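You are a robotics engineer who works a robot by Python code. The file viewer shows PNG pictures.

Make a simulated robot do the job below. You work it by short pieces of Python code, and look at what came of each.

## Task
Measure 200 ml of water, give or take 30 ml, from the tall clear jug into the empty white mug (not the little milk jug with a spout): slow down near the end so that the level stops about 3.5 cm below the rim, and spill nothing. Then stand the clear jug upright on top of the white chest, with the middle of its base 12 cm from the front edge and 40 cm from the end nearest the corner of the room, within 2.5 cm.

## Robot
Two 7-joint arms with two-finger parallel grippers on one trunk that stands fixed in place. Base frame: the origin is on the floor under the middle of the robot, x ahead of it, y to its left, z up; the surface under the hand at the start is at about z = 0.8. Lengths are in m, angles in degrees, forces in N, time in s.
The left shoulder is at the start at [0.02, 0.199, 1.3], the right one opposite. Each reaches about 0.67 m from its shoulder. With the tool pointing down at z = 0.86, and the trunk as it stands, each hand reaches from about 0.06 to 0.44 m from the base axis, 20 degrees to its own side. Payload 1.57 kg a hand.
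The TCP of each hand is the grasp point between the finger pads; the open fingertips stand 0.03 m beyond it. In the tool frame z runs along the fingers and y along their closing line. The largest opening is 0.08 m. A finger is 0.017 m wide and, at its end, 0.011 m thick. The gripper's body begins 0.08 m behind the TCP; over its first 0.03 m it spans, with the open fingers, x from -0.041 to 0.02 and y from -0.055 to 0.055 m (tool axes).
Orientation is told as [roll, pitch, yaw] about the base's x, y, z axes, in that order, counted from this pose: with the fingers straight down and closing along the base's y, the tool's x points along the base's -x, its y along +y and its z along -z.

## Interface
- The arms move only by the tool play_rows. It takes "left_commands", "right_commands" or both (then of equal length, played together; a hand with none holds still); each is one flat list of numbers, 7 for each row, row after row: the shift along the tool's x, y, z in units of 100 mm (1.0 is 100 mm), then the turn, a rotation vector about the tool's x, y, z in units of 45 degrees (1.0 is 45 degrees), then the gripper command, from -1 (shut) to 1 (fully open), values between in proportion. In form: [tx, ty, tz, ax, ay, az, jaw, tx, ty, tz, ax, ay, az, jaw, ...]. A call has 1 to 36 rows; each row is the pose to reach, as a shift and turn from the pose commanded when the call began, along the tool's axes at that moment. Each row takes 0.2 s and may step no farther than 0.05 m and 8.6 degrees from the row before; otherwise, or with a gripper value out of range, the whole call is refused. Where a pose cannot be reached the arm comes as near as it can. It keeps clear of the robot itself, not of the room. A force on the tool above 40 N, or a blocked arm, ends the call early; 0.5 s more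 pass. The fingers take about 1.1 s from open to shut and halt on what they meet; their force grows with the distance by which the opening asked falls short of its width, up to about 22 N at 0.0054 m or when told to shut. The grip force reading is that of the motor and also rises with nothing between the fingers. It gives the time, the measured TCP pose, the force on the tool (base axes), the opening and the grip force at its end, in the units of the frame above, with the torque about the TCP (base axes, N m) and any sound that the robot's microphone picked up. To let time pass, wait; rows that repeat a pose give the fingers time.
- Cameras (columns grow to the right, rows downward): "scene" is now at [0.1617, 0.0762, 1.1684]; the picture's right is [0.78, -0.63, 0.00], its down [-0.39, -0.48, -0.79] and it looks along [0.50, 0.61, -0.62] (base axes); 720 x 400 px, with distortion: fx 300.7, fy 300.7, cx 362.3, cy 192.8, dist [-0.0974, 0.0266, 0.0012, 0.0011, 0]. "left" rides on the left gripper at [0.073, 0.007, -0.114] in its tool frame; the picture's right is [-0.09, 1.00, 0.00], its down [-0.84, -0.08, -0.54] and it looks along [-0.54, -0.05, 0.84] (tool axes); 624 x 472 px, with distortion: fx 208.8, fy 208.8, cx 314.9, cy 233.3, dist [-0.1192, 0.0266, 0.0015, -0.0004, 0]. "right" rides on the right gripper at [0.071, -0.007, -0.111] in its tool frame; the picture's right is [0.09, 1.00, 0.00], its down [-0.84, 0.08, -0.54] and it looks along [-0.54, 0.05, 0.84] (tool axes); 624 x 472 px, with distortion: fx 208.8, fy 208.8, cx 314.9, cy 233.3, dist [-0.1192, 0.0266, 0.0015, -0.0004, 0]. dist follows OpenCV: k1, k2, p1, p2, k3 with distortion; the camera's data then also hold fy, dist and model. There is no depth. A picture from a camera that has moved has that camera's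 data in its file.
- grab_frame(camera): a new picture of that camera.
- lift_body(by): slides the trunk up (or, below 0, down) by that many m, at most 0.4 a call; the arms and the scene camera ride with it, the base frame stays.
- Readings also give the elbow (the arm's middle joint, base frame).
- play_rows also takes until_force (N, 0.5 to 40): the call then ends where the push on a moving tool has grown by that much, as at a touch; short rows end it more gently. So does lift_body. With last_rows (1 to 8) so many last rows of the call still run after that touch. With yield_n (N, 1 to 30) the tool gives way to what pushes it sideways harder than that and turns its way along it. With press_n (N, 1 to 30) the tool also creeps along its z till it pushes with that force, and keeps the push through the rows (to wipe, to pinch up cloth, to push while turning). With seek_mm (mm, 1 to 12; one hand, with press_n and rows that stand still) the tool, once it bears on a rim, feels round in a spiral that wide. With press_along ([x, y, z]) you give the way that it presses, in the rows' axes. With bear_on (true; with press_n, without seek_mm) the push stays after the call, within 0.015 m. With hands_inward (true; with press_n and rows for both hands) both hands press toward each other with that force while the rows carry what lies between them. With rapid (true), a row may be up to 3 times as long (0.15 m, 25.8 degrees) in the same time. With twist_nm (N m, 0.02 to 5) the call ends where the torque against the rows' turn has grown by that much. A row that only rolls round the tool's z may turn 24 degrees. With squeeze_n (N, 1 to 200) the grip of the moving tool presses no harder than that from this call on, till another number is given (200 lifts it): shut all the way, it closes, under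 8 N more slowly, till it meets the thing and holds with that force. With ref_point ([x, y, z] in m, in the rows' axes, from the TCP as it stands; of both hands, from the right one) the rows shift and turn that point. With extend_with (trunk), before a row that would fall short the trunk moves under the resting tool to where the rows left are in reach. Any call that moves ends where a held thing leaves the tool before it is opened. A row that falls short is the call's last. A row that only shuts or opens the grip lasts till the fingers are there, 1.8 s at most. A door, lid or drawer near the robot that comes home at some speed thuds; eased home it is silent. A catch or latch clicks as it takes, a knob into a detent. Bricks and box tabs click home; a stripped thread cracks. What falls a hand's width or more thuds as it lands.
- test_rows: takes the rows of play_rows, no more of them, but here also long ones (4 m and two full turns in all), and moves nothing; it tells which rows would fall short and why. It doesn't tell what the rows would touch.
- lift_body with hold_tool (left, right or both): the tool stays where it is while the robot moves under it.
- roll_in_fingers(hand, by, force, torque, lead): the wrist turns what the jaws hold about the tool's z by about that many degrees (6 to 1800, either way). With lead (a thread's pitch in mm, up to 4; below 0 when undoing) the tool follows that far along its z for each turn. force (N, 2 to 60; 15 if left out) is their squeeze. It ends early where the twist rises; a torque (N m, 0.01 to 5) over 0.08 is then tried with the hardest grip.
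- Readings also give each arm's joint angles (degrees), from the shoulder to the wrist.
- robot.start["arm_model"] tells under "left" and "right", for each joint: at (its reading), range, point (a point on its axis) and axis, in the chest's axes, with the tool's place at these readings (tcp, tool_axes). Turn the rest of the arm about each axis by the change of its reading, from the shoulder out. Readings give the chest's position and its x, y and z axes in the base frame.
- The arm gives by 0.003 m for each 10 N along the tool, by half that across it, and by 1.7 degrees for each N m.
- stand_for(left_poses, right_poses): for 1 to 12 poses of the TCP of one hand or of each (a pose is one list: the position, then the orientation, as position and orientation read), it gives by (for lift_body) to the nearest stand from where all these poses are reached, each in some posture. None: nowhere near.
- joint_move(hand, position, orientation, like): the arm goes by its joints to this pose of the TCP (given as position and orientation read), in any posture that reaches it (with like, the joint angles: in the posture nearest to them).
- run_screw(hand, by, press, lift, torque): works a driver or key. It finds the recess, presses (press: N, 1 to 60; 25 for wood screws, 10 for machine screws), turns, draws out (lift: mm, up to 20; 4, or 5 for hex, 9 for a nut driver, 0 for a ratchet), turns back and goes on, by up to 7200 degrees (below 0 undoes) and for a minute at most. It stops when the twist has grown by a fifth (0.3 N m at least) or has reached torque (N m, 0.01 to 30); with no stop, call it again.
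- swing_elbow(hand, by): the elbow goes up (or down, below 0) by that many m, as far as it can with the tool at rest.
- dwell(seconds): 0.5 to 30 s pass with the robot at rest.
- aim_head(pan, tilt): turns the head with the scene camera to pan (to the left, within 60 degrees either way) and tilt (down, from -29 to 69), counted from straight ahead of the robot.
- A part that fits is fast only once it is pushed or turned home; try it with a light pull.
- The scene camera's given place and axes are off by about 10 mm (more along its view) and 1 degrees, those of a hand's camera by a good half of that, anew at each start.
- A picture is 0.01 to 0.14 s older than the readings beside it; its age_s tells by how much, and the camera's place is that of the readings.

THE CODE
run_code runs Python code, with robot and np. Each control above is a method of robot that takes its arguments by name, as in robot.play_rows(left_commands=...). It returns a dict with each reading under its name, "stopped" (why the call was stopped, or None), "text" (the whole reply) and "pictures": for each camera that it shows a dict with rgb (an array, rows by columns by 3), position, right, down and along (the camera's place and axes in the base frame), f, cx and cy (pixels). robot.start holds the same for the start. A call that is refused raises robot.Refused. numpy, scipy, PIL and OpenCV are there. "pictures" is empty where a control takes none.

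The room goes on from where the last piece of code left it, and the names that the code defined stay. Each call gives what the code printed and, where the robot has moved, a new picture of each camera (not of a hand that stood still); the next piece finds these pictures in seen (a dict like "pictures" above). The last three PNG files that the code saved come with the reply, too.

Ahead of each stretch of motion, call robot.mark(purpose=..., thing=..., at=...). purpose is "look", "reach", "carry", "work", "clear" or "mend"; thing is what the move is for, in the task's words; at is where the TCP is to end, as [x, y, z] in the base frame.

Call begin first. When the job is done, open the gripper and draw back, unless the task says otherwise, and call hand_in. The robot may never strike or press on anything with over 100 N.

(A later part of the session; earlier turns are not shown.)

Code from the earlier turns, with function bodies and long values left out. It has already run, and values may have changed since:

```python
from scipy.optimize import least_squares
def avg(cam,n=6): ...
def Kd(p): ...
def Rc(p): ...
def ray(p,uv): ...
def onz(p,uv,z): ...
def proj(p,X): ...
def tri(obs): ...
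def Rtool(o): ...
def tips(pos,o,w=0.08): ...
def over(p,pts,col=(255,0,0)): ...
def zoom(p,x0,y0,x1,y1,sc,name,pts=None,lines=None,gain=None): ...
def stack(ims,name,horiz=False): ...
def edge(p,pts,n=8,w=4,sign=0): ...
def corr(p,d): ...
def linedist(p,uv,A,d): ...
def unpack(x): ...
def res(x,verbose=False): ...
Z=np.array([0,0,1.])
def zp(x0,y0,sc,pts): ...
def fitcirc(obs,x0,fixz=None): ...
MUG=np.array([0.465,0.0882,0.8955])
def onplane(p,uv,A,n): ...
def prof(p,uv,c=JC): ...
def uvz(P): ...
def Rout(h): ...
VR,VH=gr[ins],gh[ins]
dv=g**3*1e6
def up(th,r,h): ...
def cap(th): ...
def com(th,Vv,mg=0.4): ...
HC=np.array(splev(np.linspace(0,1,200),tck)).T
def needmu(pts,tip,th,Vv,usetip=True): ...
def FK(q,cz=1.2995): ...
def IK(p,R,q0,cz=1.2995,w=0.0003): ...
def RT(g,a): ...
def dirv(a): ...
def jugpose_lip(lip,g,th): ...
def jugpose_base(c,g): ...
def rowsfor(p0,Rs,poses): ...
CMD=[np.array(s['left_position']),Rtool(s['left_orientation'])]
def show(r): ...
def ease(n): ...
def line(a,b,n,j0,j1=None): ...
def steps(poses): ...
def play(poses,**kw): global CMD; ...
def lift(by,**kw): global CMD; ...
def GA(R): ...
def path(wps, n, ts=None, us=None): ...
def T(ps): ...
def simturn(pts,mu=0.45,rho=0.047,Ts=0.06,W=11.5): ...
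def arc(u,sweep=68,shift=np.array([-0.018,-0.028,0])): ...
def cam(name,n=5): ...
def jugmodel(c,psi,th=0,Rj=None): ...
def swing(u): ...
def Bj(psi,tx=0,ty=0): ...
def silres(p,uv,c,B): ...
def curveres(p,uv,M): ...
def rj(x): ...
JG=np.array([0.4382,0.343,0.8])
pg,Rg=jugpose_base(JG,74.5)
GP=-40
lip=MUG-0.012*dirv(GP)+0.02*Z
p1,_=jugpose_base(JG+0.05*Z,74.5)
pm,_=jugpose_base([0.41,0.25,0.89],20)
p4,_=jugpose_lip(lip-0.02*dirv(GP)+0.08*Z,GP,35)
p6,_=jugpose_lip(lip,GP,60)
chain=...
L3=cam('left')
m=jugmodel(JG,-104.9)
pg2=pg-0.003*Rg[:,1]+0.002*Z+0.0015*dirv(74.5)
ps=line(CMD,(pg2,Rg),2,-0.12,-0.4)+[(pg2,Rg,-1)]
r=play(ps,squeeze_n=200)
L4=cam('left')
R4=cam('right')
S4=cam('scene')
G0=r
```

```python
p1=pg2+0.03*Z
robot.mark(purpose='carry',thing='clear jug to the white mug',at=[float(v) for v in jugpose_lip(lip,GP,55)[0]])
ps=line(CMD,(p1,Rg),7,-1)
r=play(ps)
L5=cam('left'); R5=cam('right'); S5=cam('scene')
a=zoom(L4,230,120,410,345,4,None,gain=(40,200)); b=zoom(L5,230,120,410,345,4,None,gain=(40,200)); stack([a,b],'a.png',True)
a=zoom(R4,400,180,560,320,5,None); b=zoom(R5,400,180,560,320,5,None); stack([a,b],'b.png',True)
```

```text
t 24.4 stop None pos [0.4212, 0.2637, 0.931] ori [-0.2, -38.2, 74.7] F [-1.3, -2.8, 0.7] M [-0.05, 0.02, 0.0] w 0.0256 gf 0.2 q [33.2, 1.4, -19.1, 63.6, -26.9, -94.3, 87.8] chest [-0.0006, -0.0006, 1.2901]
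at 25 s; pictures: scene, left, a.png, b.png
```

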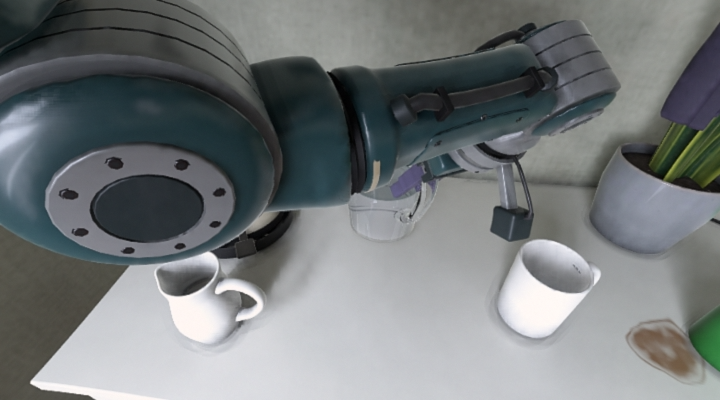

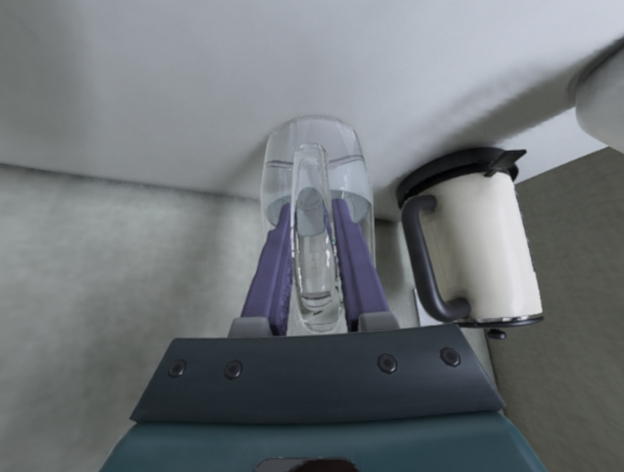

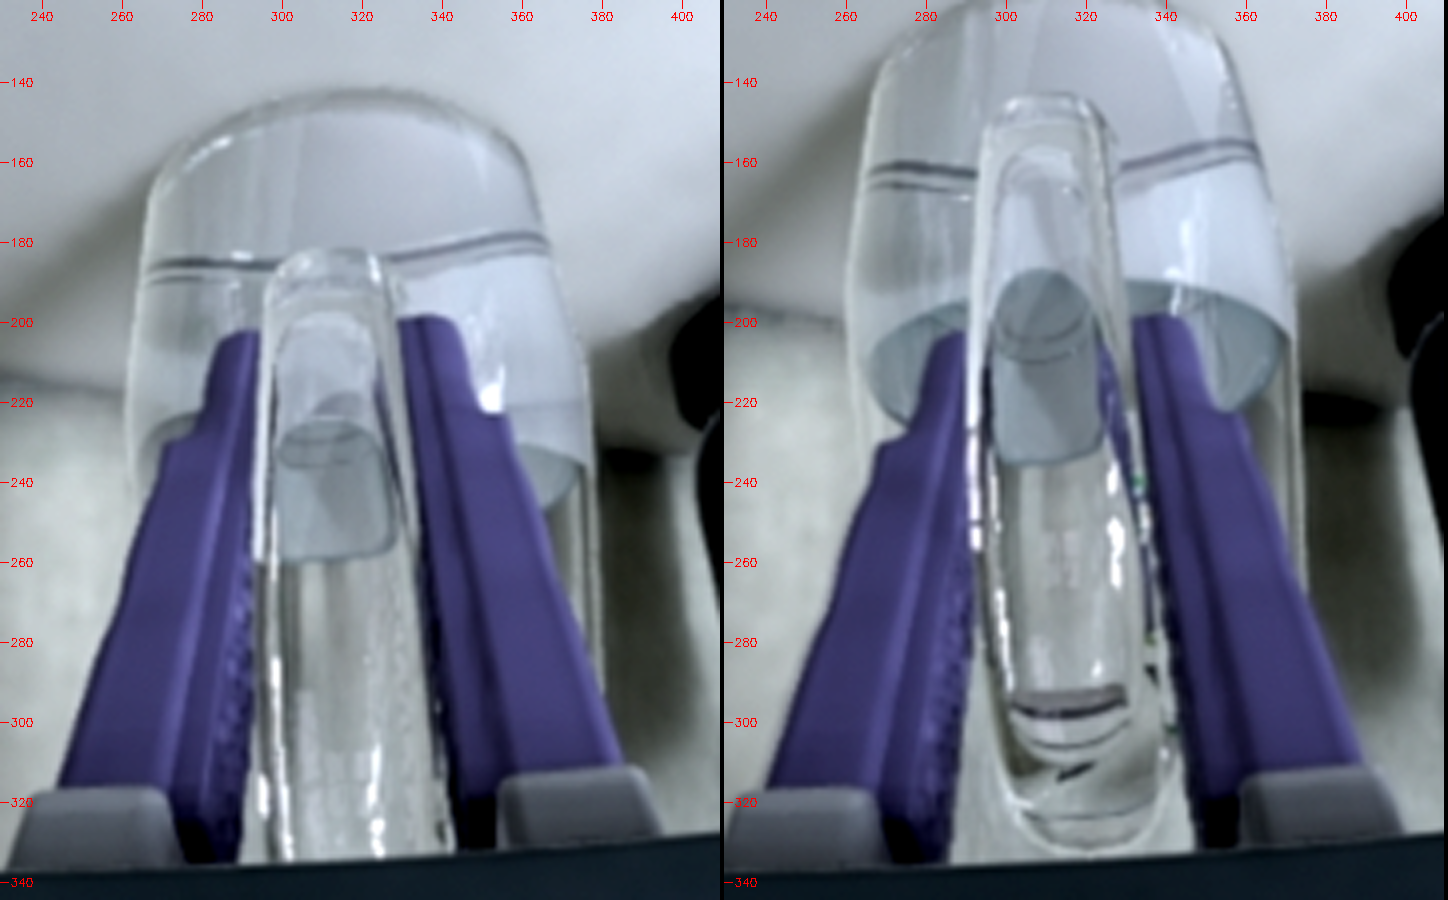

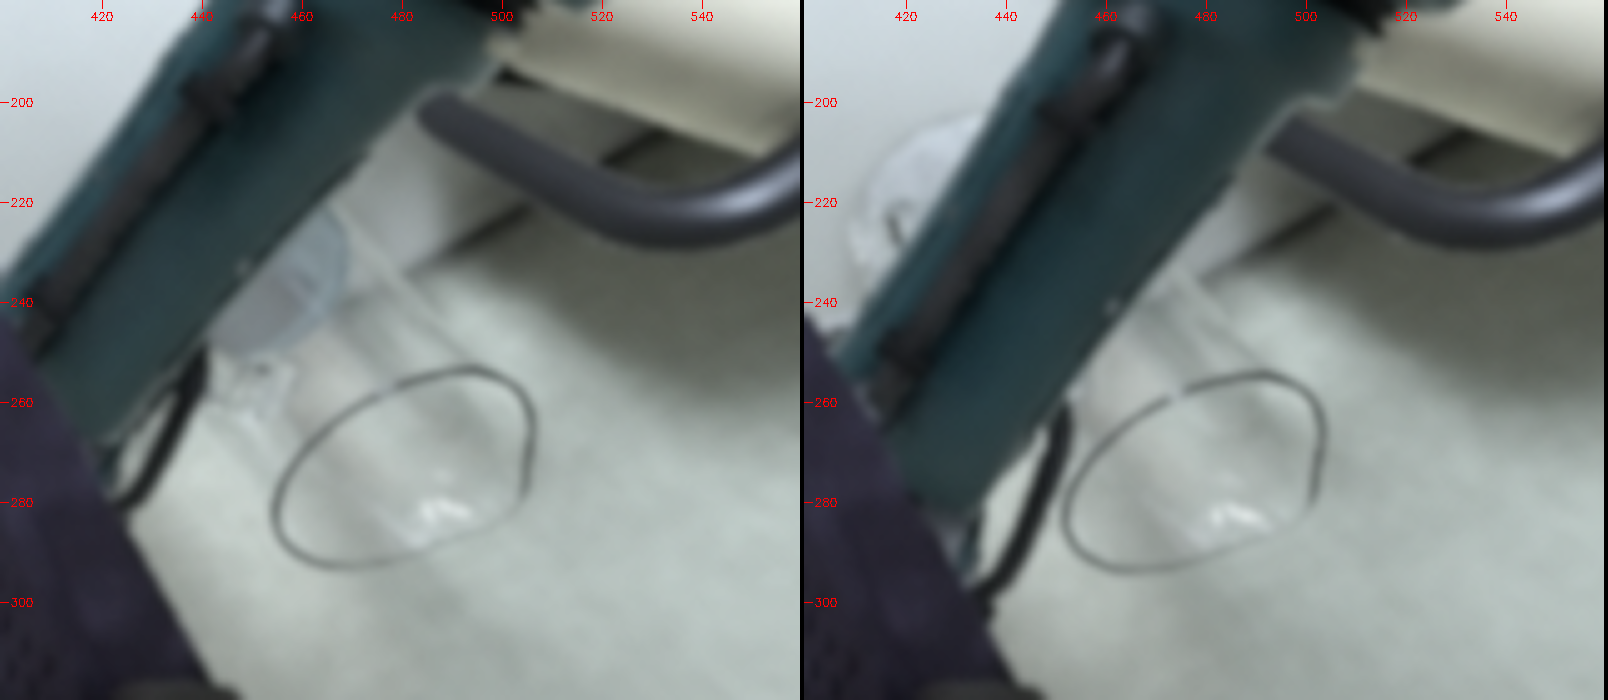

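```python
print(r['text']); print([j for _,_,j in ps]); print(G0['text'])
g_=robot.grab_frame(camera='left'); print({k:v for k,v in g_.items() if k!='pictures'})
```

```text
clock: 24.4
left_position: [0.4212, 0.2637, 0.931]
left_orientation: [-0.2, -38.2, 74.7]
left_contact_force: [-1.3, -2.8, 0.7]
left_moment: [-0.05, 0.02, 0.0]
left_width: 0.0256
left_grasp_force: 0.2
left_joint angles: [33.2, 1.4, -19.1, 63.6, -26.9, -94.3, 87.8]
left_elbow: [0.1723, 0.195, 1.1015]
right_position: [0.2946, 0.0224, 1.1478]
right_orientation: [0.0, 0.0, 0.1]
right_contact_force: [0.6, -0.3, 0.0]
right_moment: [0.01, 0.01, 0.02]
right_width: 0.08
right_grasp_force: 0.1
right_joint angles: [85.7, 1.8, -68.9, 91.1, 85.8, -111.0, 87.7]
right_elbow: [0.2626, -0.1832, 1.2805]
left joints allow a turn about the tool's z of: [300.0, -90.0]
trunk travel left (down, up): [-0.664, 0.576]
chest position: [-0.0006, -0.0006, 1.2901]
chest axes: [[1.0, 0.0, -0.0002], [0.0, 1.0, -0.0006], [0.0002, 0.0006, 1.0]]
head pan, tilt: [50.9, 38.2]
[np.float64(-1.0), np.float64(-1.0), np.float64(-1.0), np.float64(-1.0), np.float64(-1.0), np.float64(-1.0), np.float64(-1.0)]
clock: 22.5
left_position: [0.4197, 0.2643, 0.8996]
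left_orientation: [0.3, -38.1, 74.6]
left_contact_force: [-1.2, -1.4, 0.6]
left_moment: [-0.04, 0.04, 0.02]
left_width: 0.0212
left_grasp_force: 22.5
left_joint angles: [34.1, 0.5, -19.7, 53.7, -27.0, -87.3, 92.5]
left_elbow: [0.1731, 0.1941, 1.1039]
right_position: [0.2947, 0.0227, 1.148]
right_orientation: [0.0, 0.0, 0.1]
right_contact_force: [-0.7, -0.9, -0.7]
right_moment: [0.0, 0.0, 0.01]
right_width: 0.08
right_grasp_force: 0.1
right_joint angles: [85.7, 1.8, -68.9, 91.0, 85.8, -111.0, 87.7]
right_elbow: [0.2626, -0.1832, 1.2805]
left joints allow a turn about the tool's z of: [300.0, -90.0]
trunk travel left (down, up): [-0.664, 0.576]
chest position: [-0.0006, -0.0004, 1.29]
chest axes: [[1.0, 0.0, -0.0002], [0.0, 1.0, -0.0003], [0.0002, 0.0003, 1.0]]
head pan, tilt: [50.9, 38.2]
{'stopped': None, 'text': 'taken', 'taken': ''}
at 25 s; pictures: none, as the robot has not moved
```

```python
robot.mark(purpose='mend',thing='grip on the handle of the clear jug',at=[float(v) for v in pg2])
r=robot.dwell(seconds=1.0); show(r)
L5=cam('left'); R5=cam('right'); S5=cam('scene')
m=jugmodel(JG,-104.9)
a=zoom(L5,230,100,410,345,4,None,gain=(40,200),lines=[proj(L5,k) for k in m]); b=zoom(R5,395,190,525,310,6,None,lines=[proj(R5,k) for k in m]); stack([a,b],'a.png',True)
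a=zoom(S4,335,150,465,250,6,None,lines=[proj(S4,k) for k in m]); b=zoom(S5,335,150,465,250,6,None,lines=[proj(S5,k) for k in m]); stack([a,b],'b.png',True)
```

```text
t 25.8 stop None pos [0.4212, 0.2636, 0.9309] ori [-0.1, -38.3, 74.6] F [-1.2, -4.1, 0.8] M [-0.03, 0.01, 0.04] w 0.0209 gf 22.0 q [33.2, 1.3, -19.1, 63.5, -27.0, -94.4, 87.8] chest [-0.0006, -0.0006, 1.29]
at 26 s; pictures: scene, a.png, b.png
```

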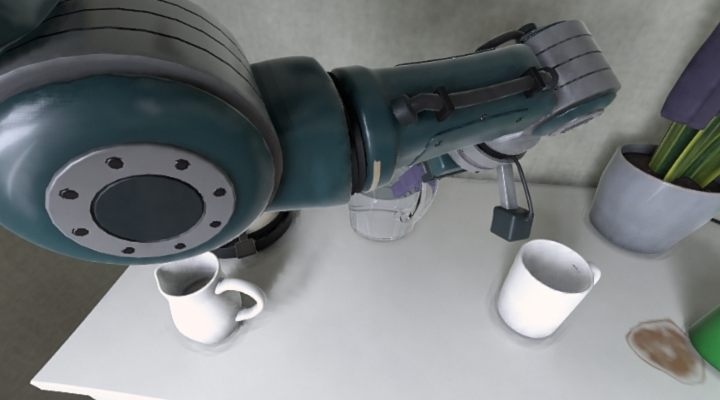

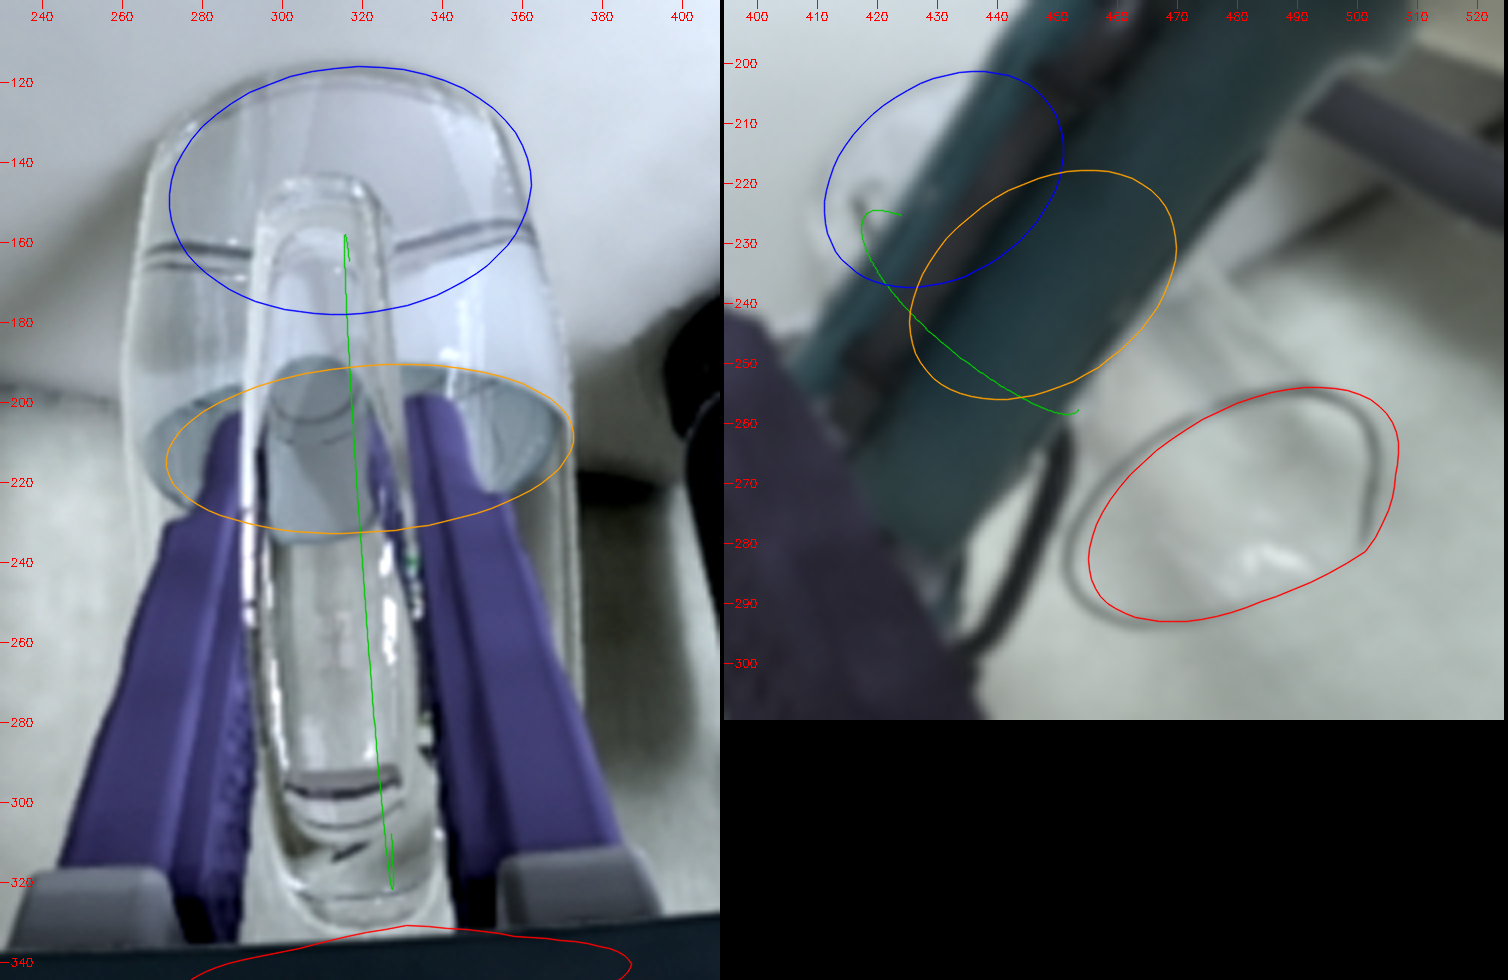

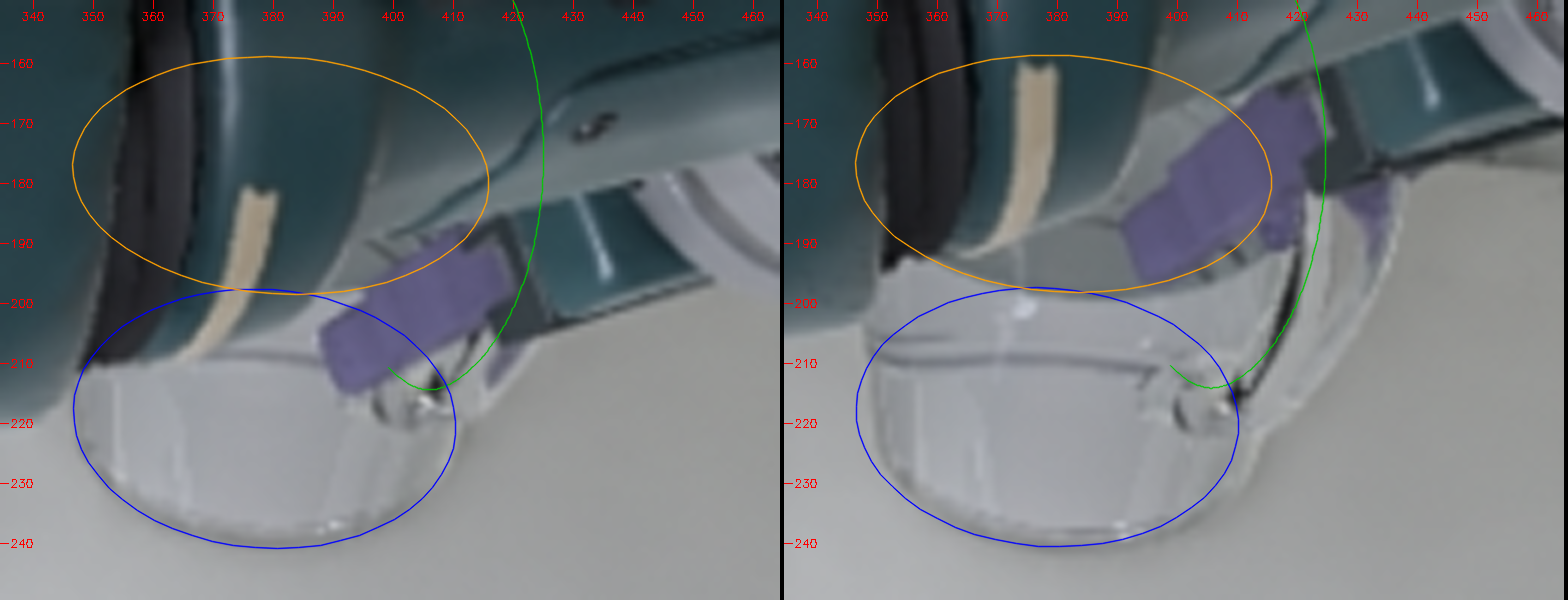

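```python
silL=zp(230,100,4,[(143,180),(128,280),(121,380),(124,460),(133,550),(520,160),(548,240),(568,340),(577,450),(580,560),(581,680)])
baseL=zp(230,100,4,[(180,128),(240,88),(330,67),(420,72),(480,100)])
baseS=zp(335,150,6,[(885-784,480),(940-784,522),(1020-784,543),(1100-784,546),(1180-784,530),(1230-784,495)])
rimR2=zp(395,190,6,[(1068-724,555),(1090-724,495),(1150-724,438),(1230-724,400),(1310-724,390),(1365-724,420),(1378-724,465),(1368-724,540),(1095-724,612),(1150-724,626),(1230-724,612)])
def rj(x):
    c=np.array([x[0],x[1],0.8+x[5]]); B=Bj(x[2],x[3],x[4]); m=jugmodel(c,0,Rj=B)
    return np.r_[silres(L5,silL,c,B),curveres(S5,baseS,m[2]),curveres(L5,baseL,m[2])*0.7,curveres(R5,rimR2,m[0]),curveres(L5,[(310,170),(312.5,240),(317,300)],m[1]),x[3]/3,x[4]/3,x[5]*500]
so=least_squares(rj,[0.443,0.341,-105,0,0,0],x_scale=[.01,.01,5,1,1,.01]); print(so.x,np.round(so.fun,1))
Pt=np.array(r['left_position']); Rt=Rtool(r['left_orientation']); c=np.array([so.x[0],so.x[1],0.8]); B=Bj(*so.x[2:5])
print('tcp in jug',(Pt-c)@B)
for sy in(-1,1):
    q=(Pt+Rt@np.array([-0.008,sy*0.011,0.03])-c)@B; print(q,'gap',np.hypot(*q[:2])-Rout(q[2]))
```

```text
[   0.4421    0.3372 -105.2284    0.4842    0.6096    0.0011] [ 3.7  0.2  0.8  0.6  0.5  1.7  0.9  0.7 -0.2 -0.4 -0.7  2.9  1.7  0.2
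  0.8  0.4  0.6  1.2  1.8  2.   0.7  0.3  0.   0.6  0.5  0.3  0.3  0.2
  0.   1.4  0.3  0.4  0.2  1.1  0.   0.9  0.2  0.2  0.6]
tcp in jug [0.0751 0.0003 0.1317]
[0.0505 0.0113 0.1128] gap -0.0025520333696567657
[ 0.0504 -0.0107  0.1129] gap -0.0027380737893738447
at 26 s; pictures: none, as the robot has not moved
```

```python
pg3=CMD[0]-0.0040*dirv(74.5)-0.0305*Z
robot.mark(purpose='mend',thing='grip on the handle of the clear jug',at=[float(v) for v in pg3])
mid_=(CMD[0]+pg3)/2-0.002*dirv(74.5)
ps=[(CMD[0],Rg,-0.15)]+path([[*CMD[0],74.5,52,-0.15],[*mid_,74.5,52,-0.15],[*pg3,74.5,52,-0.15]],6)+[(pg3,Rg,-1),(pg3,Rg,-1)]
r=play(ps,squeeze_n=200); G0=r
L4=cam('left'); R4=cam('right'); S4=cam('scene')
JG=np.array([0.4421,0.3372,0.8]); m=jugmodel(JG,-105.2)
a=zoom(L4,230,120,410,345,4,None,gain=(40,200),lines=[proj(L4,k) for k in m]); b=zoom(R4,395,190,525,310,6,None,lines=[proj(R4,k) for k in m]); stack([a,b],'a.png',True)
```

```text
t 29.0 stop None pos [0.4191, 0.2596, 0.8995] ori [-0.1, -37.7, 74.5] F [0.9, -1.7, -0.1] M [0.01, -0.1, 0.0] w 0.0209 gf 21.7 q [33.6, 0.0, -19.3, 54.6, -27.4, -87.4, 92.1] chest [-0.0003, -0.0004, 1.29]
at 29 s; pictures: scene, left, a.png
```

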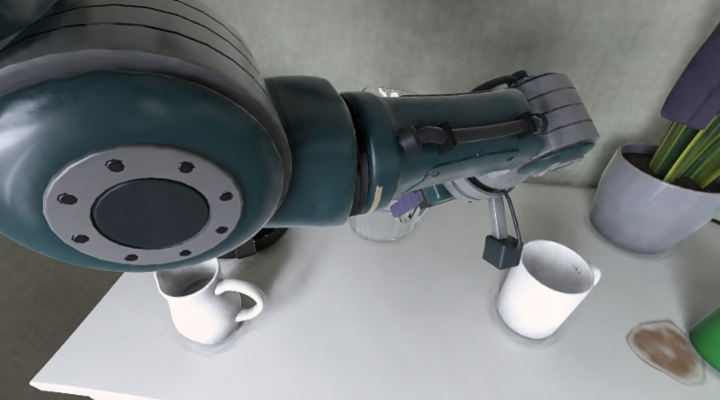

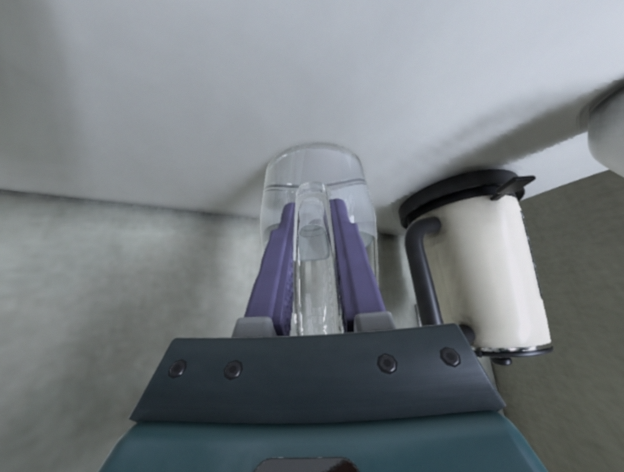

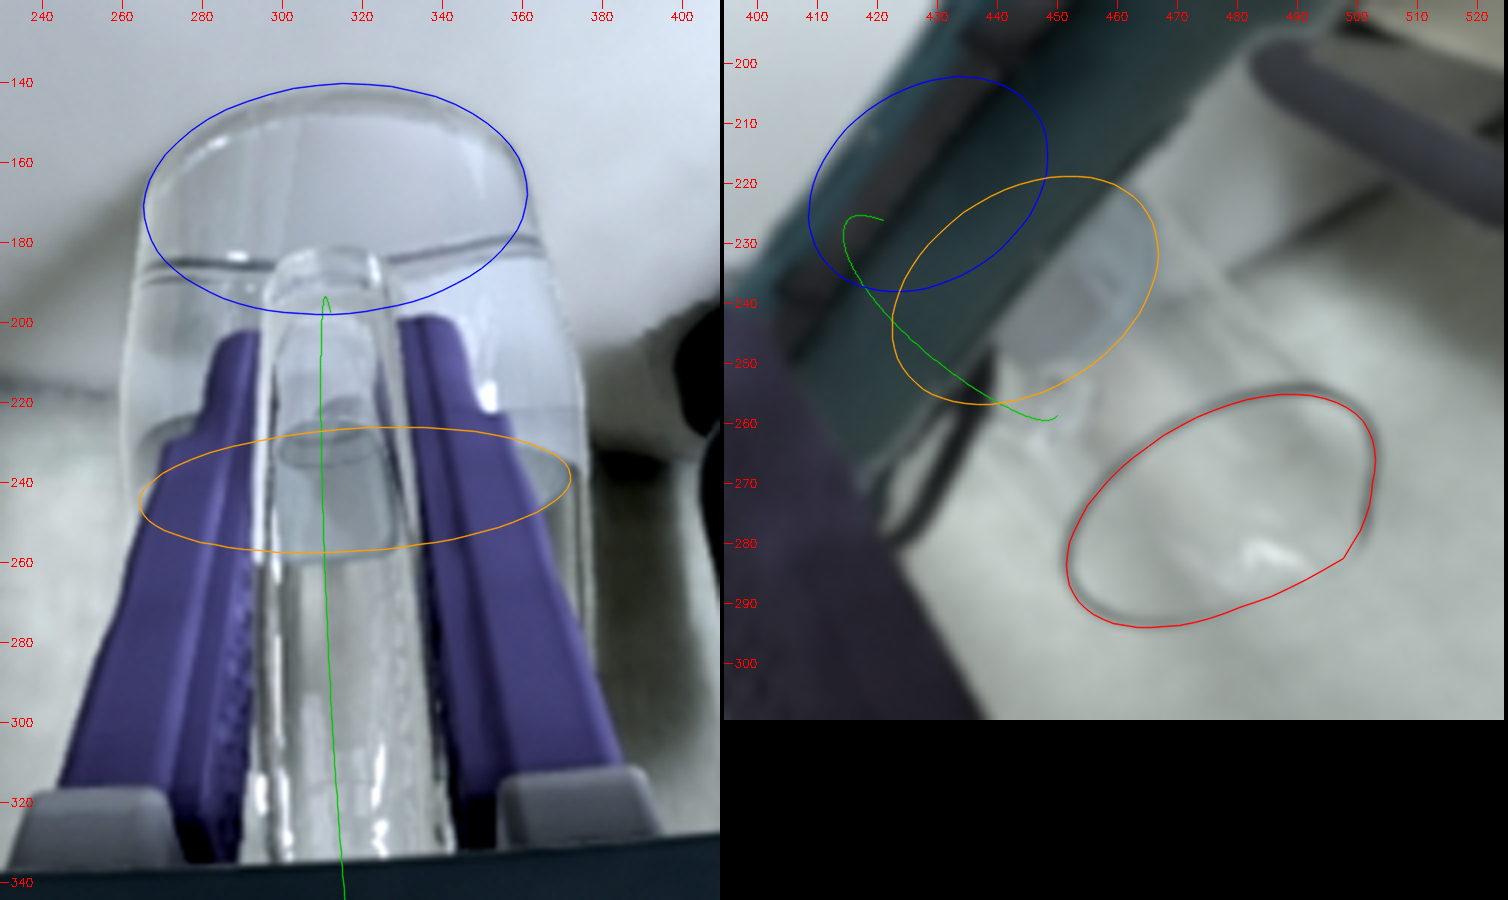

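```python
p1=pg3+0.03*Z
robot.mark(purpose='carry',thing='clear jug to the white mug',at=[float(v) for v in jugpose_lip(lip,GP,55)[0]])
ps=line(CMD,(p1,Rg),8,-1)
r=play(ps); print(CMD[0])
L5=cam('left'); R5=cam('right'); S5=cam('scene')
a=zoom(L4,230,120,410,345,4,None,gain=(40,200)); b=zoom(L5,230,120,410,345,4,None,gain=(40,200)); stack([a,b],'a.png',True)
a=zoom(R4,400,180,560,320,5,None); b=zoom(R5,400,180,560,320,5,None); stack([a,b],'b.png',True)
```

```text
t 31.1 stop None pos [0.4176, 0.2598, 0.9245] ori [0.2, -36.2, 74.5] F [0.6, 0.3, -15.5] M [-0.82, 0.25, 0.01] w 0.0208 gf 22.0 q [32.9, 1.1, -17.7, 63.6, -25.9, -94.0, 87.0] chest [-0.0008, -0.0001, 1.2896]
[0.4186 0.261  0.9292]
at 31 s; pictures: scene, left, a.png, b.png
```

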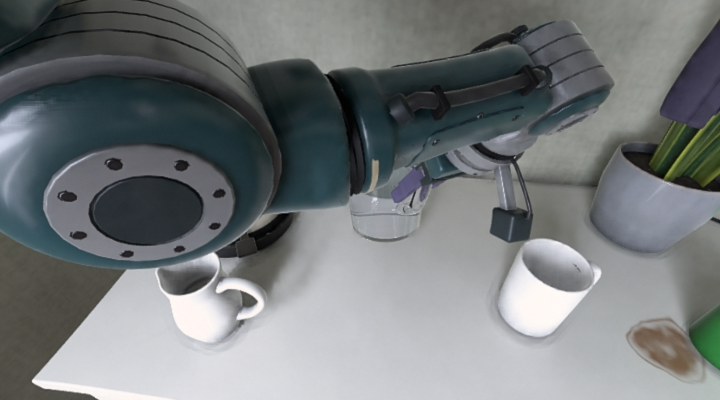

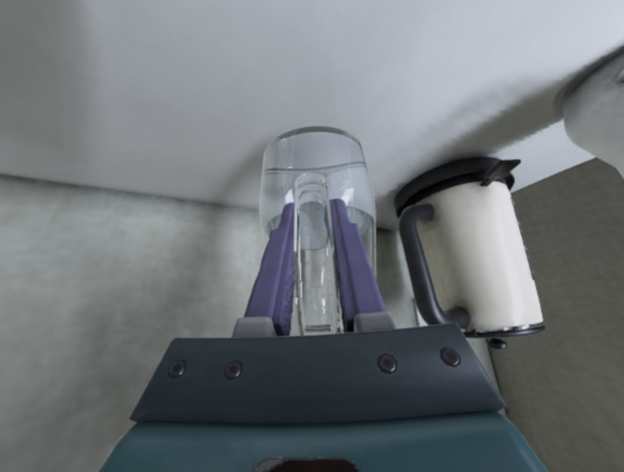

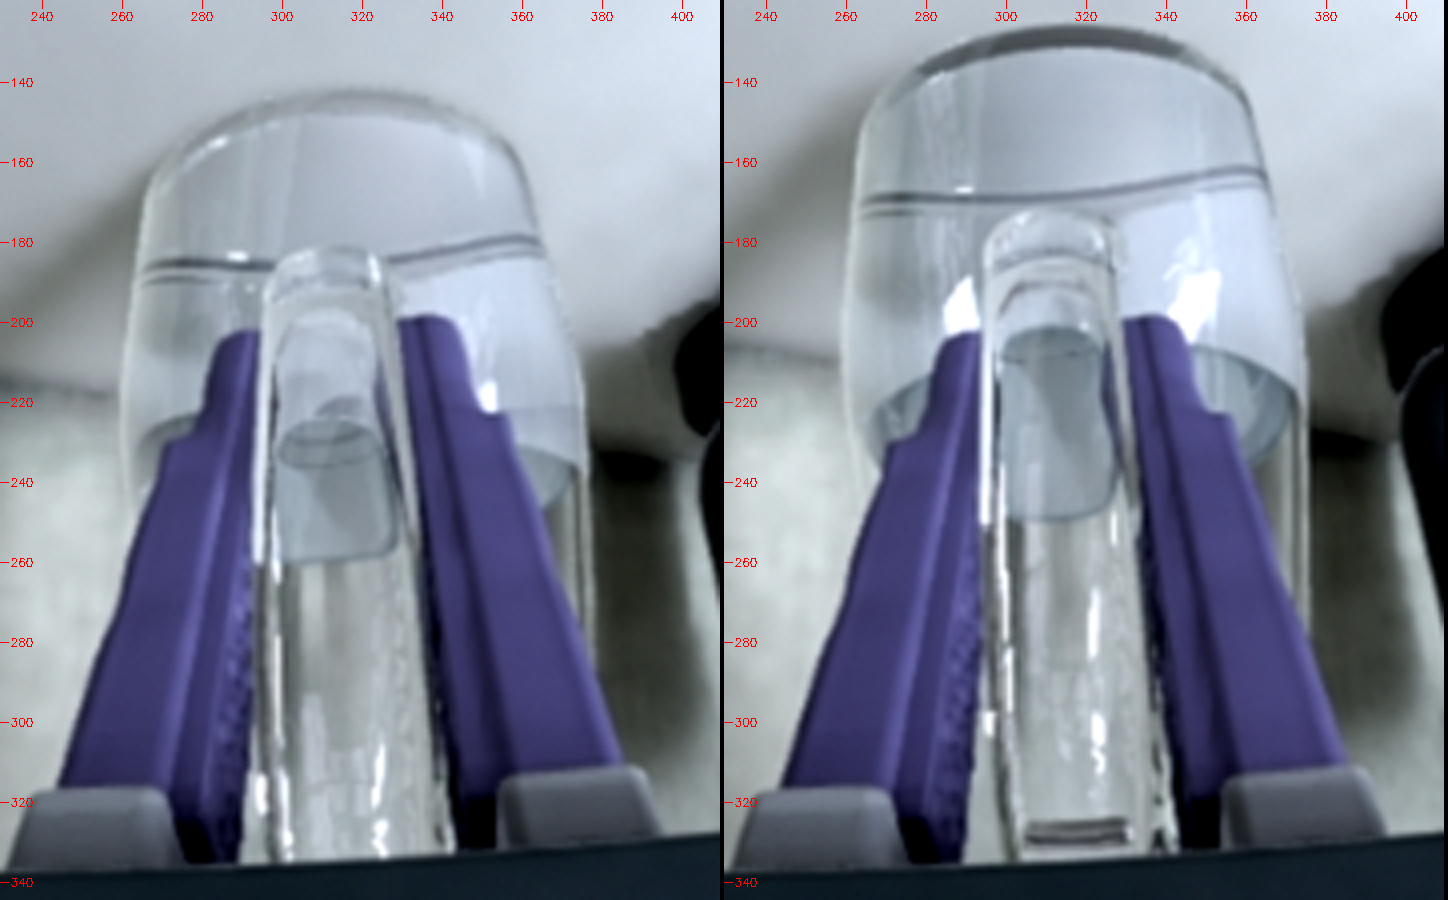

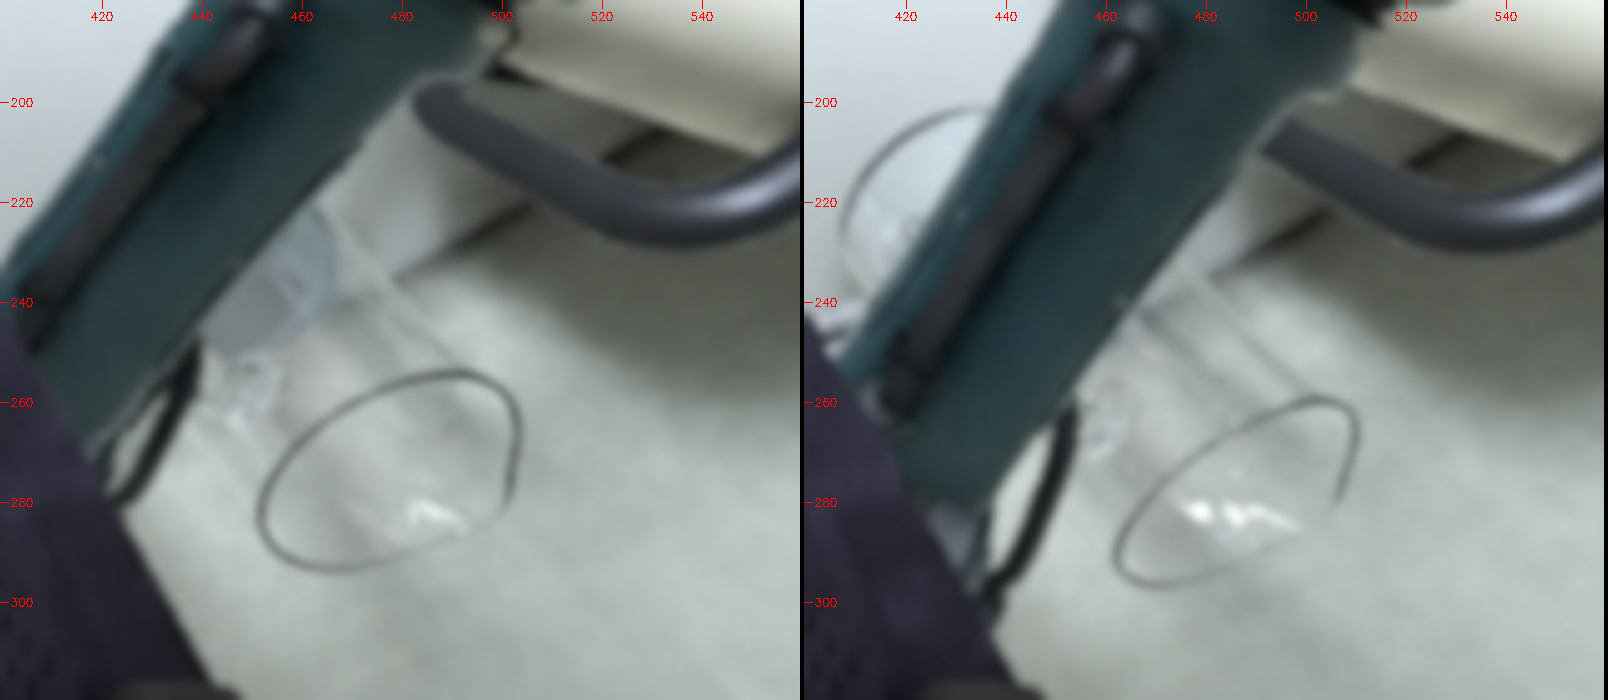

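```python
a=zoom(L5,245,115,395,260,6,None,gain=(40,200)); b=zoom(R5,400,190,520,305,7,None); stack([a,b],'a.png',True)
zoom(S5,335,150,465,255,8,'b.png')
```

```text
at 31 s; pictures: a.png, b.png
```

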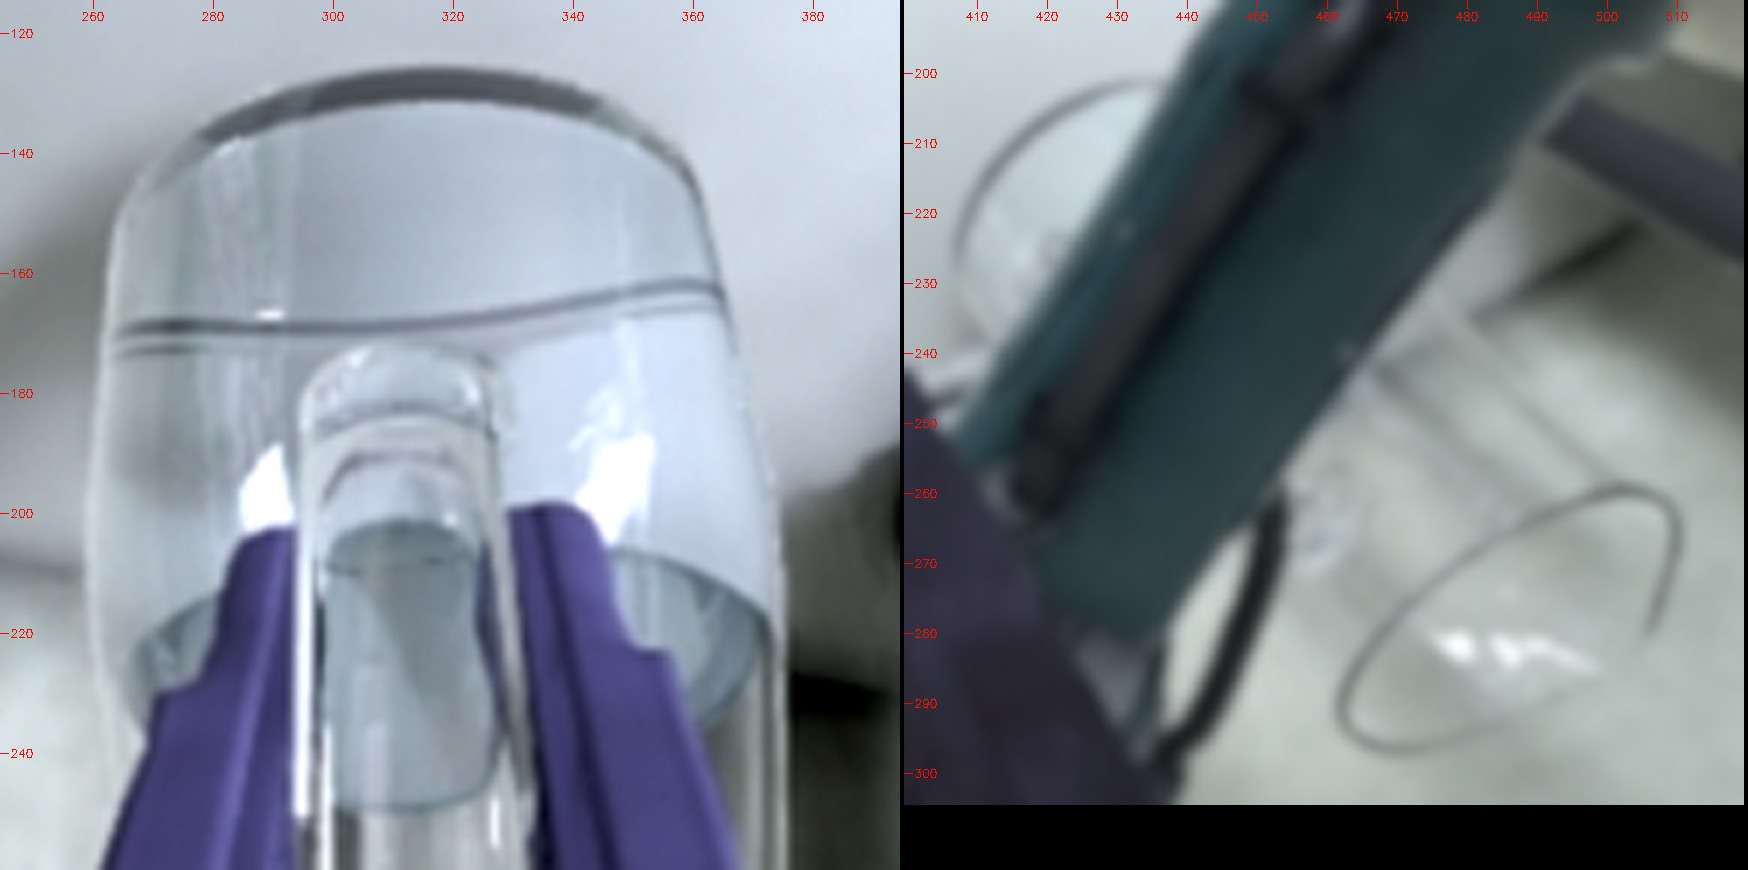

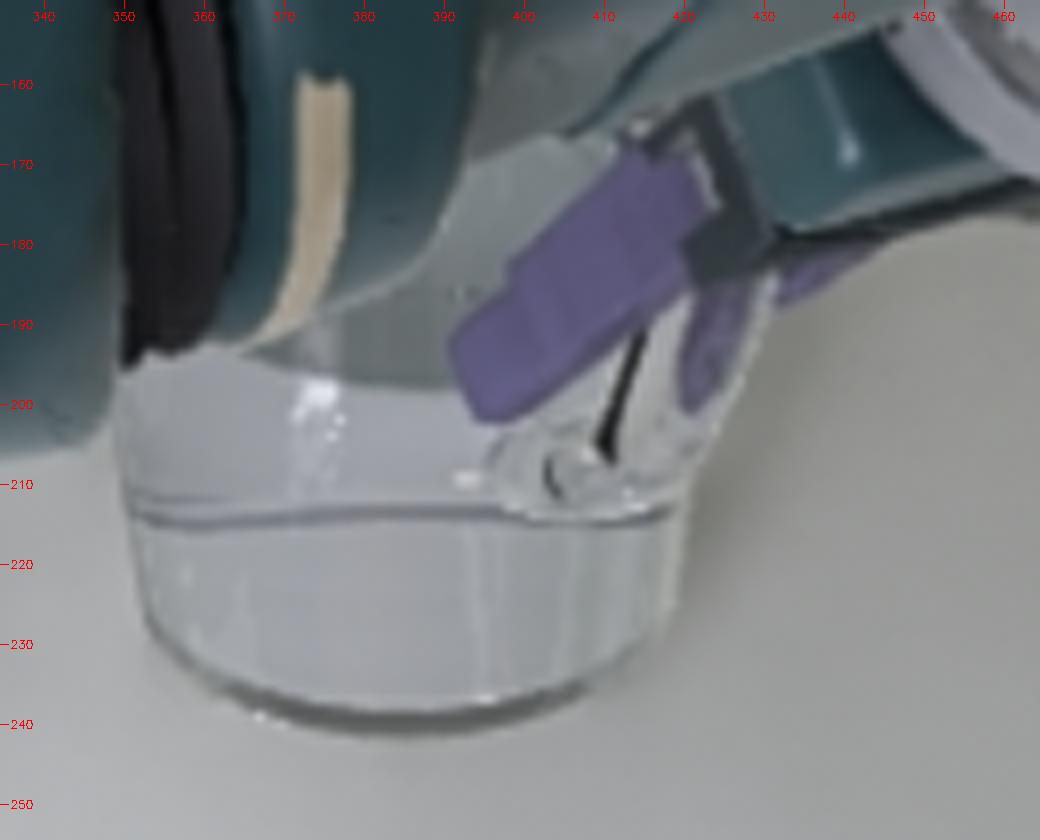

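```python
silL=zp(245,115,6,[(112,235),(97,380),(84,520),(88,640),(705,200),(740,350),(772,490),(788,640),(790,800)])
baseL=zp(245,115,6,[(200,130),(300,85),(430,66),(560,82),(650,125)])
baseS=zp(335,150,8,[(150,635),(220,700),(320,732),(420,739),(520,722),(610,685)])
silS=zp(335,150,8,[(115,440),(135,560),(692,490),(680,600)])
o=904
rimR2=zp(400,190,7,[(1343-o,712),(1375-o,645),(1450-o,570),(1540-o,515),(1630-o,488),(1668-o,502),(1678-o,535),(1658-o,620),(1380-o,748),(1450-o,742),(1540-o,712)])
baseR=zp(400,190,7,[(955-o,250),(985-o,165),(1060-o,100),(1150-o,78)])
def rj(x):
    c=np.array([x[0],x[1],0.8+x[5]]); B=Bj(x[2],x[3],x[4]); m=jugmodel(c,0,Rj=B)
    return np.r_[silres(L5,silL,c,B)*0.7,silres(S5,silS,c,B)*0.7,curveres(S5,baseS,m[2]),curveres(L5,baseL,m[2])*0.7,curveres(R5,rimR2,m[0]),curveres(R5,baseR,m[2]),curveres(L5,[(311,190),(313.5,250),(318,320)],m[1]),x[3]/3]
so=least_squares(rj,[0.44,0.33,-105,0,-8,0.01],x_scale=[.01,.01,5,1,1,.01]); print(so.x,np.round(so.fun,1))
Pt=np.array(r['left_position']); Rt=Rtool(r['left_orientation']); c=np.array([so.x[0],so.x[1],0.8+so.x[5]]); B=Bj(*so.x[2:5])
print('tcp in jug',(Pt-c)@B,'tool z in jug',Rt[:,2]@B,np.degrees(np.arcsin(-(Rt[:,2]@B)[2])))
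for sy in(-1,1):
    q=(Pt+Rt@np.array([-0.008,sy*0.011,0.03])-c)@B; print(q,'gap',np.hypot(*q[:2])-Rout(q[2]))
m=jugmodel(c,0,Rj=B); print('lowest',m[2][:,2].min())
a=zoom(L5,230,110,410,345,3,None,gain=(40,200),lines=[proj(L5,k) for k in m]); b=zoom(R5,395,190,525,310,5,None,lines=[proj(R5,k) for k in m]); stack([a,b],'a.png',True)
```

```text
[   0.4346    0.3212 -104.7263    0.0313   -9.8094    0.0091] [ 1.8 -0.5  0.7  0.9  0.5 -1.2 -0.2 -0.2 -0.3  0.4  0.8 -1.6  1.5  1.8
  1.6  1.1  0.8  0.3  0.2  0.4  0.3  0.3  0.4  0.4  0.5  0.   0.   0.1
  0.3  0.   0.2  1.7  0.2  0.5  1.8  0.4  0.3  0.4  0.5  0.1  0.4  0.2
  0. ]
tcp in jug [ 0.0825 -0.0008  0.1028] tool z in jug [-0.7194  0.0041 -0.6945] 43.990508842835325
[0.0554 0.0104 0.0877] gap -0.0008221035506477334
[ 0.0552 -0.0116  0.0878] gap -0.0008154930011255584
lowest 0.8017960788147187
at 31 s; pictures: a.png
```

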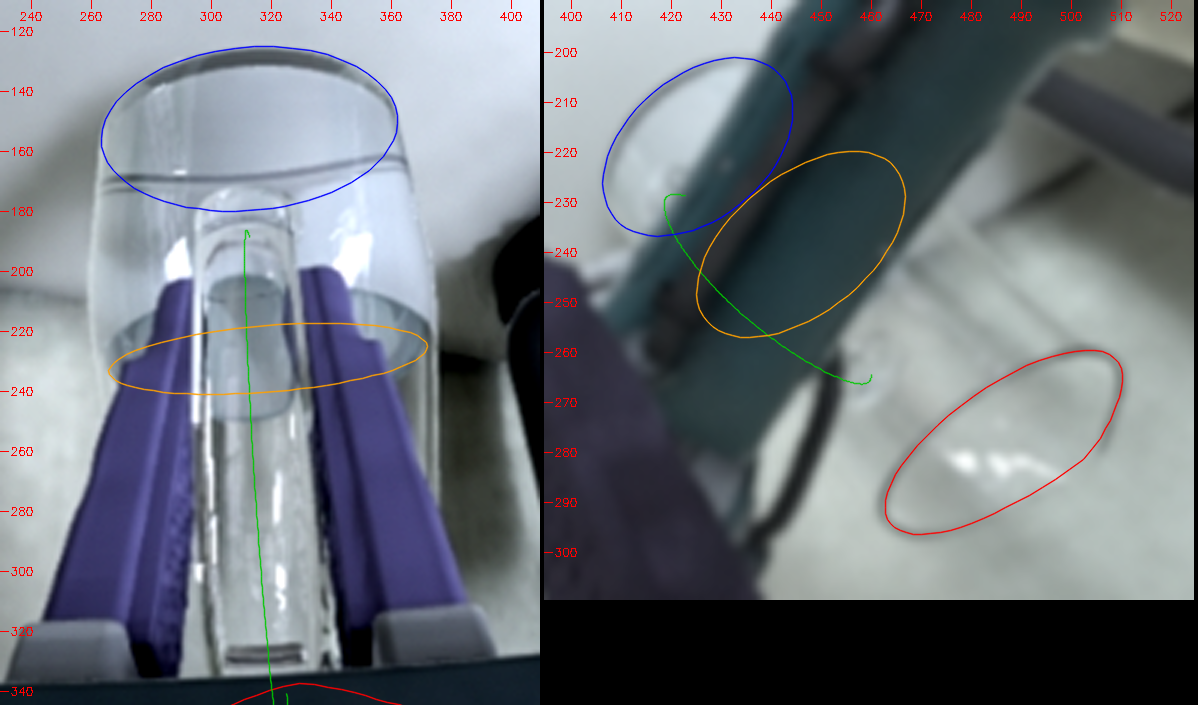

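```python
def com(th,Vv,mg=0.85):
    u=up(th,VR,VH); k=np.argsort(u)[:int(Vv/dv)]; mw=Vv/1000
    return (np.array([VR[k].mean(),VH[k].mean()])*mw+np.array([0.014,0.09])*mg)/(mw+mg),(mw+mg)*9.81
def contact(al,ht):
    a=np.radians(al); e=np.array([np.cos(a),np.sin(a)]); nn=np.array([np.sin(a),-np.cos(a)])
    tip=np.array([Rout(ht)-0.002,ht]); tc=tip+0.008*nn
    sv=(HC-tc)@e; wv=(HC-tc)@nn; m=(sv>0)&(sv<0.097)&(np.abs(wv)<0.0085)
    return HC[m][np.linspace(0,m.sum()-1,8).astype(int)],tip
for al,ht in ((44,0.088),(40,0.092),(52,0.081),(50,0.074),(56,0.074),(60,0.07),(64,0.068)):
    pts,tip=contact(al,ht)
    print(al,ht,'h',pts[:,1].min().round(3),pts[:,1].max().round(3),[(th,needmu(pts,tip,th,700)) for th in (0,10,25,40,62)],[(th,needmu(pts,tip,th,500)) for th in (68,10)])
print(com(10,700),com(62,700),com(68,500))
zoom(L5,270,280,360,345,10,'a.png',gain=(40,220))
```

```text
44 0.088 h 0.107 0.135 [(0, 0.6), (10, 0.6), (25, 0.58), (40, 0.53), (62, 0.39)] [(68, 0.34), (10, 0.54)]
40 0.092 h 0.107 0.133 [(0, 0.63), (10, 0.63), (25, 0.61), (40, 0.55), (62, 0.4)] [(68, 0.33), (10, 0.57)]
52 0.081 h 0.11 0.143 [(0, 0.53), (10, 0.53), (25, 0.52), (40, 0.48), (62, 0.36)] [(68, 0.42), (10, 0.48)]
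50 0.074 h 0.066 0.131 [(0, 0.61), (10, 0.62), (25, 0.61), (40, 0.57), (62, 0.45)] [(68, 0.35), (10, 0.55)]
56 0.074 h 0.066 0.144 [(0, 0.51), (10, 0.52), (25, 0.51), (40, 0.48), (62, 0.37)] [(68, 0.31), (10, 0.46)]
60 0.07 h 0.065 0.151 [(0, 0.49), (10, 0.5), (25, 0.5), (40, 0.46), (62, 0.37)] [(68, 0.3), (10, 0.44)]
64 0.068 h 0.065 0.153 [(0, 0.48), (10, 0.49), (25, 0.49), (40, 0.45), (62, 0.37)] [(68, 0.3), (10, 0.43)]
(array([0.007 , 0.0705]), 15.205499999999999) (array([0.0012, 0.0761]), 15.205499999999999) (array([0.0005, 0.0778]), 13.243500000000001)
at 31 s; pictures: a.png
```

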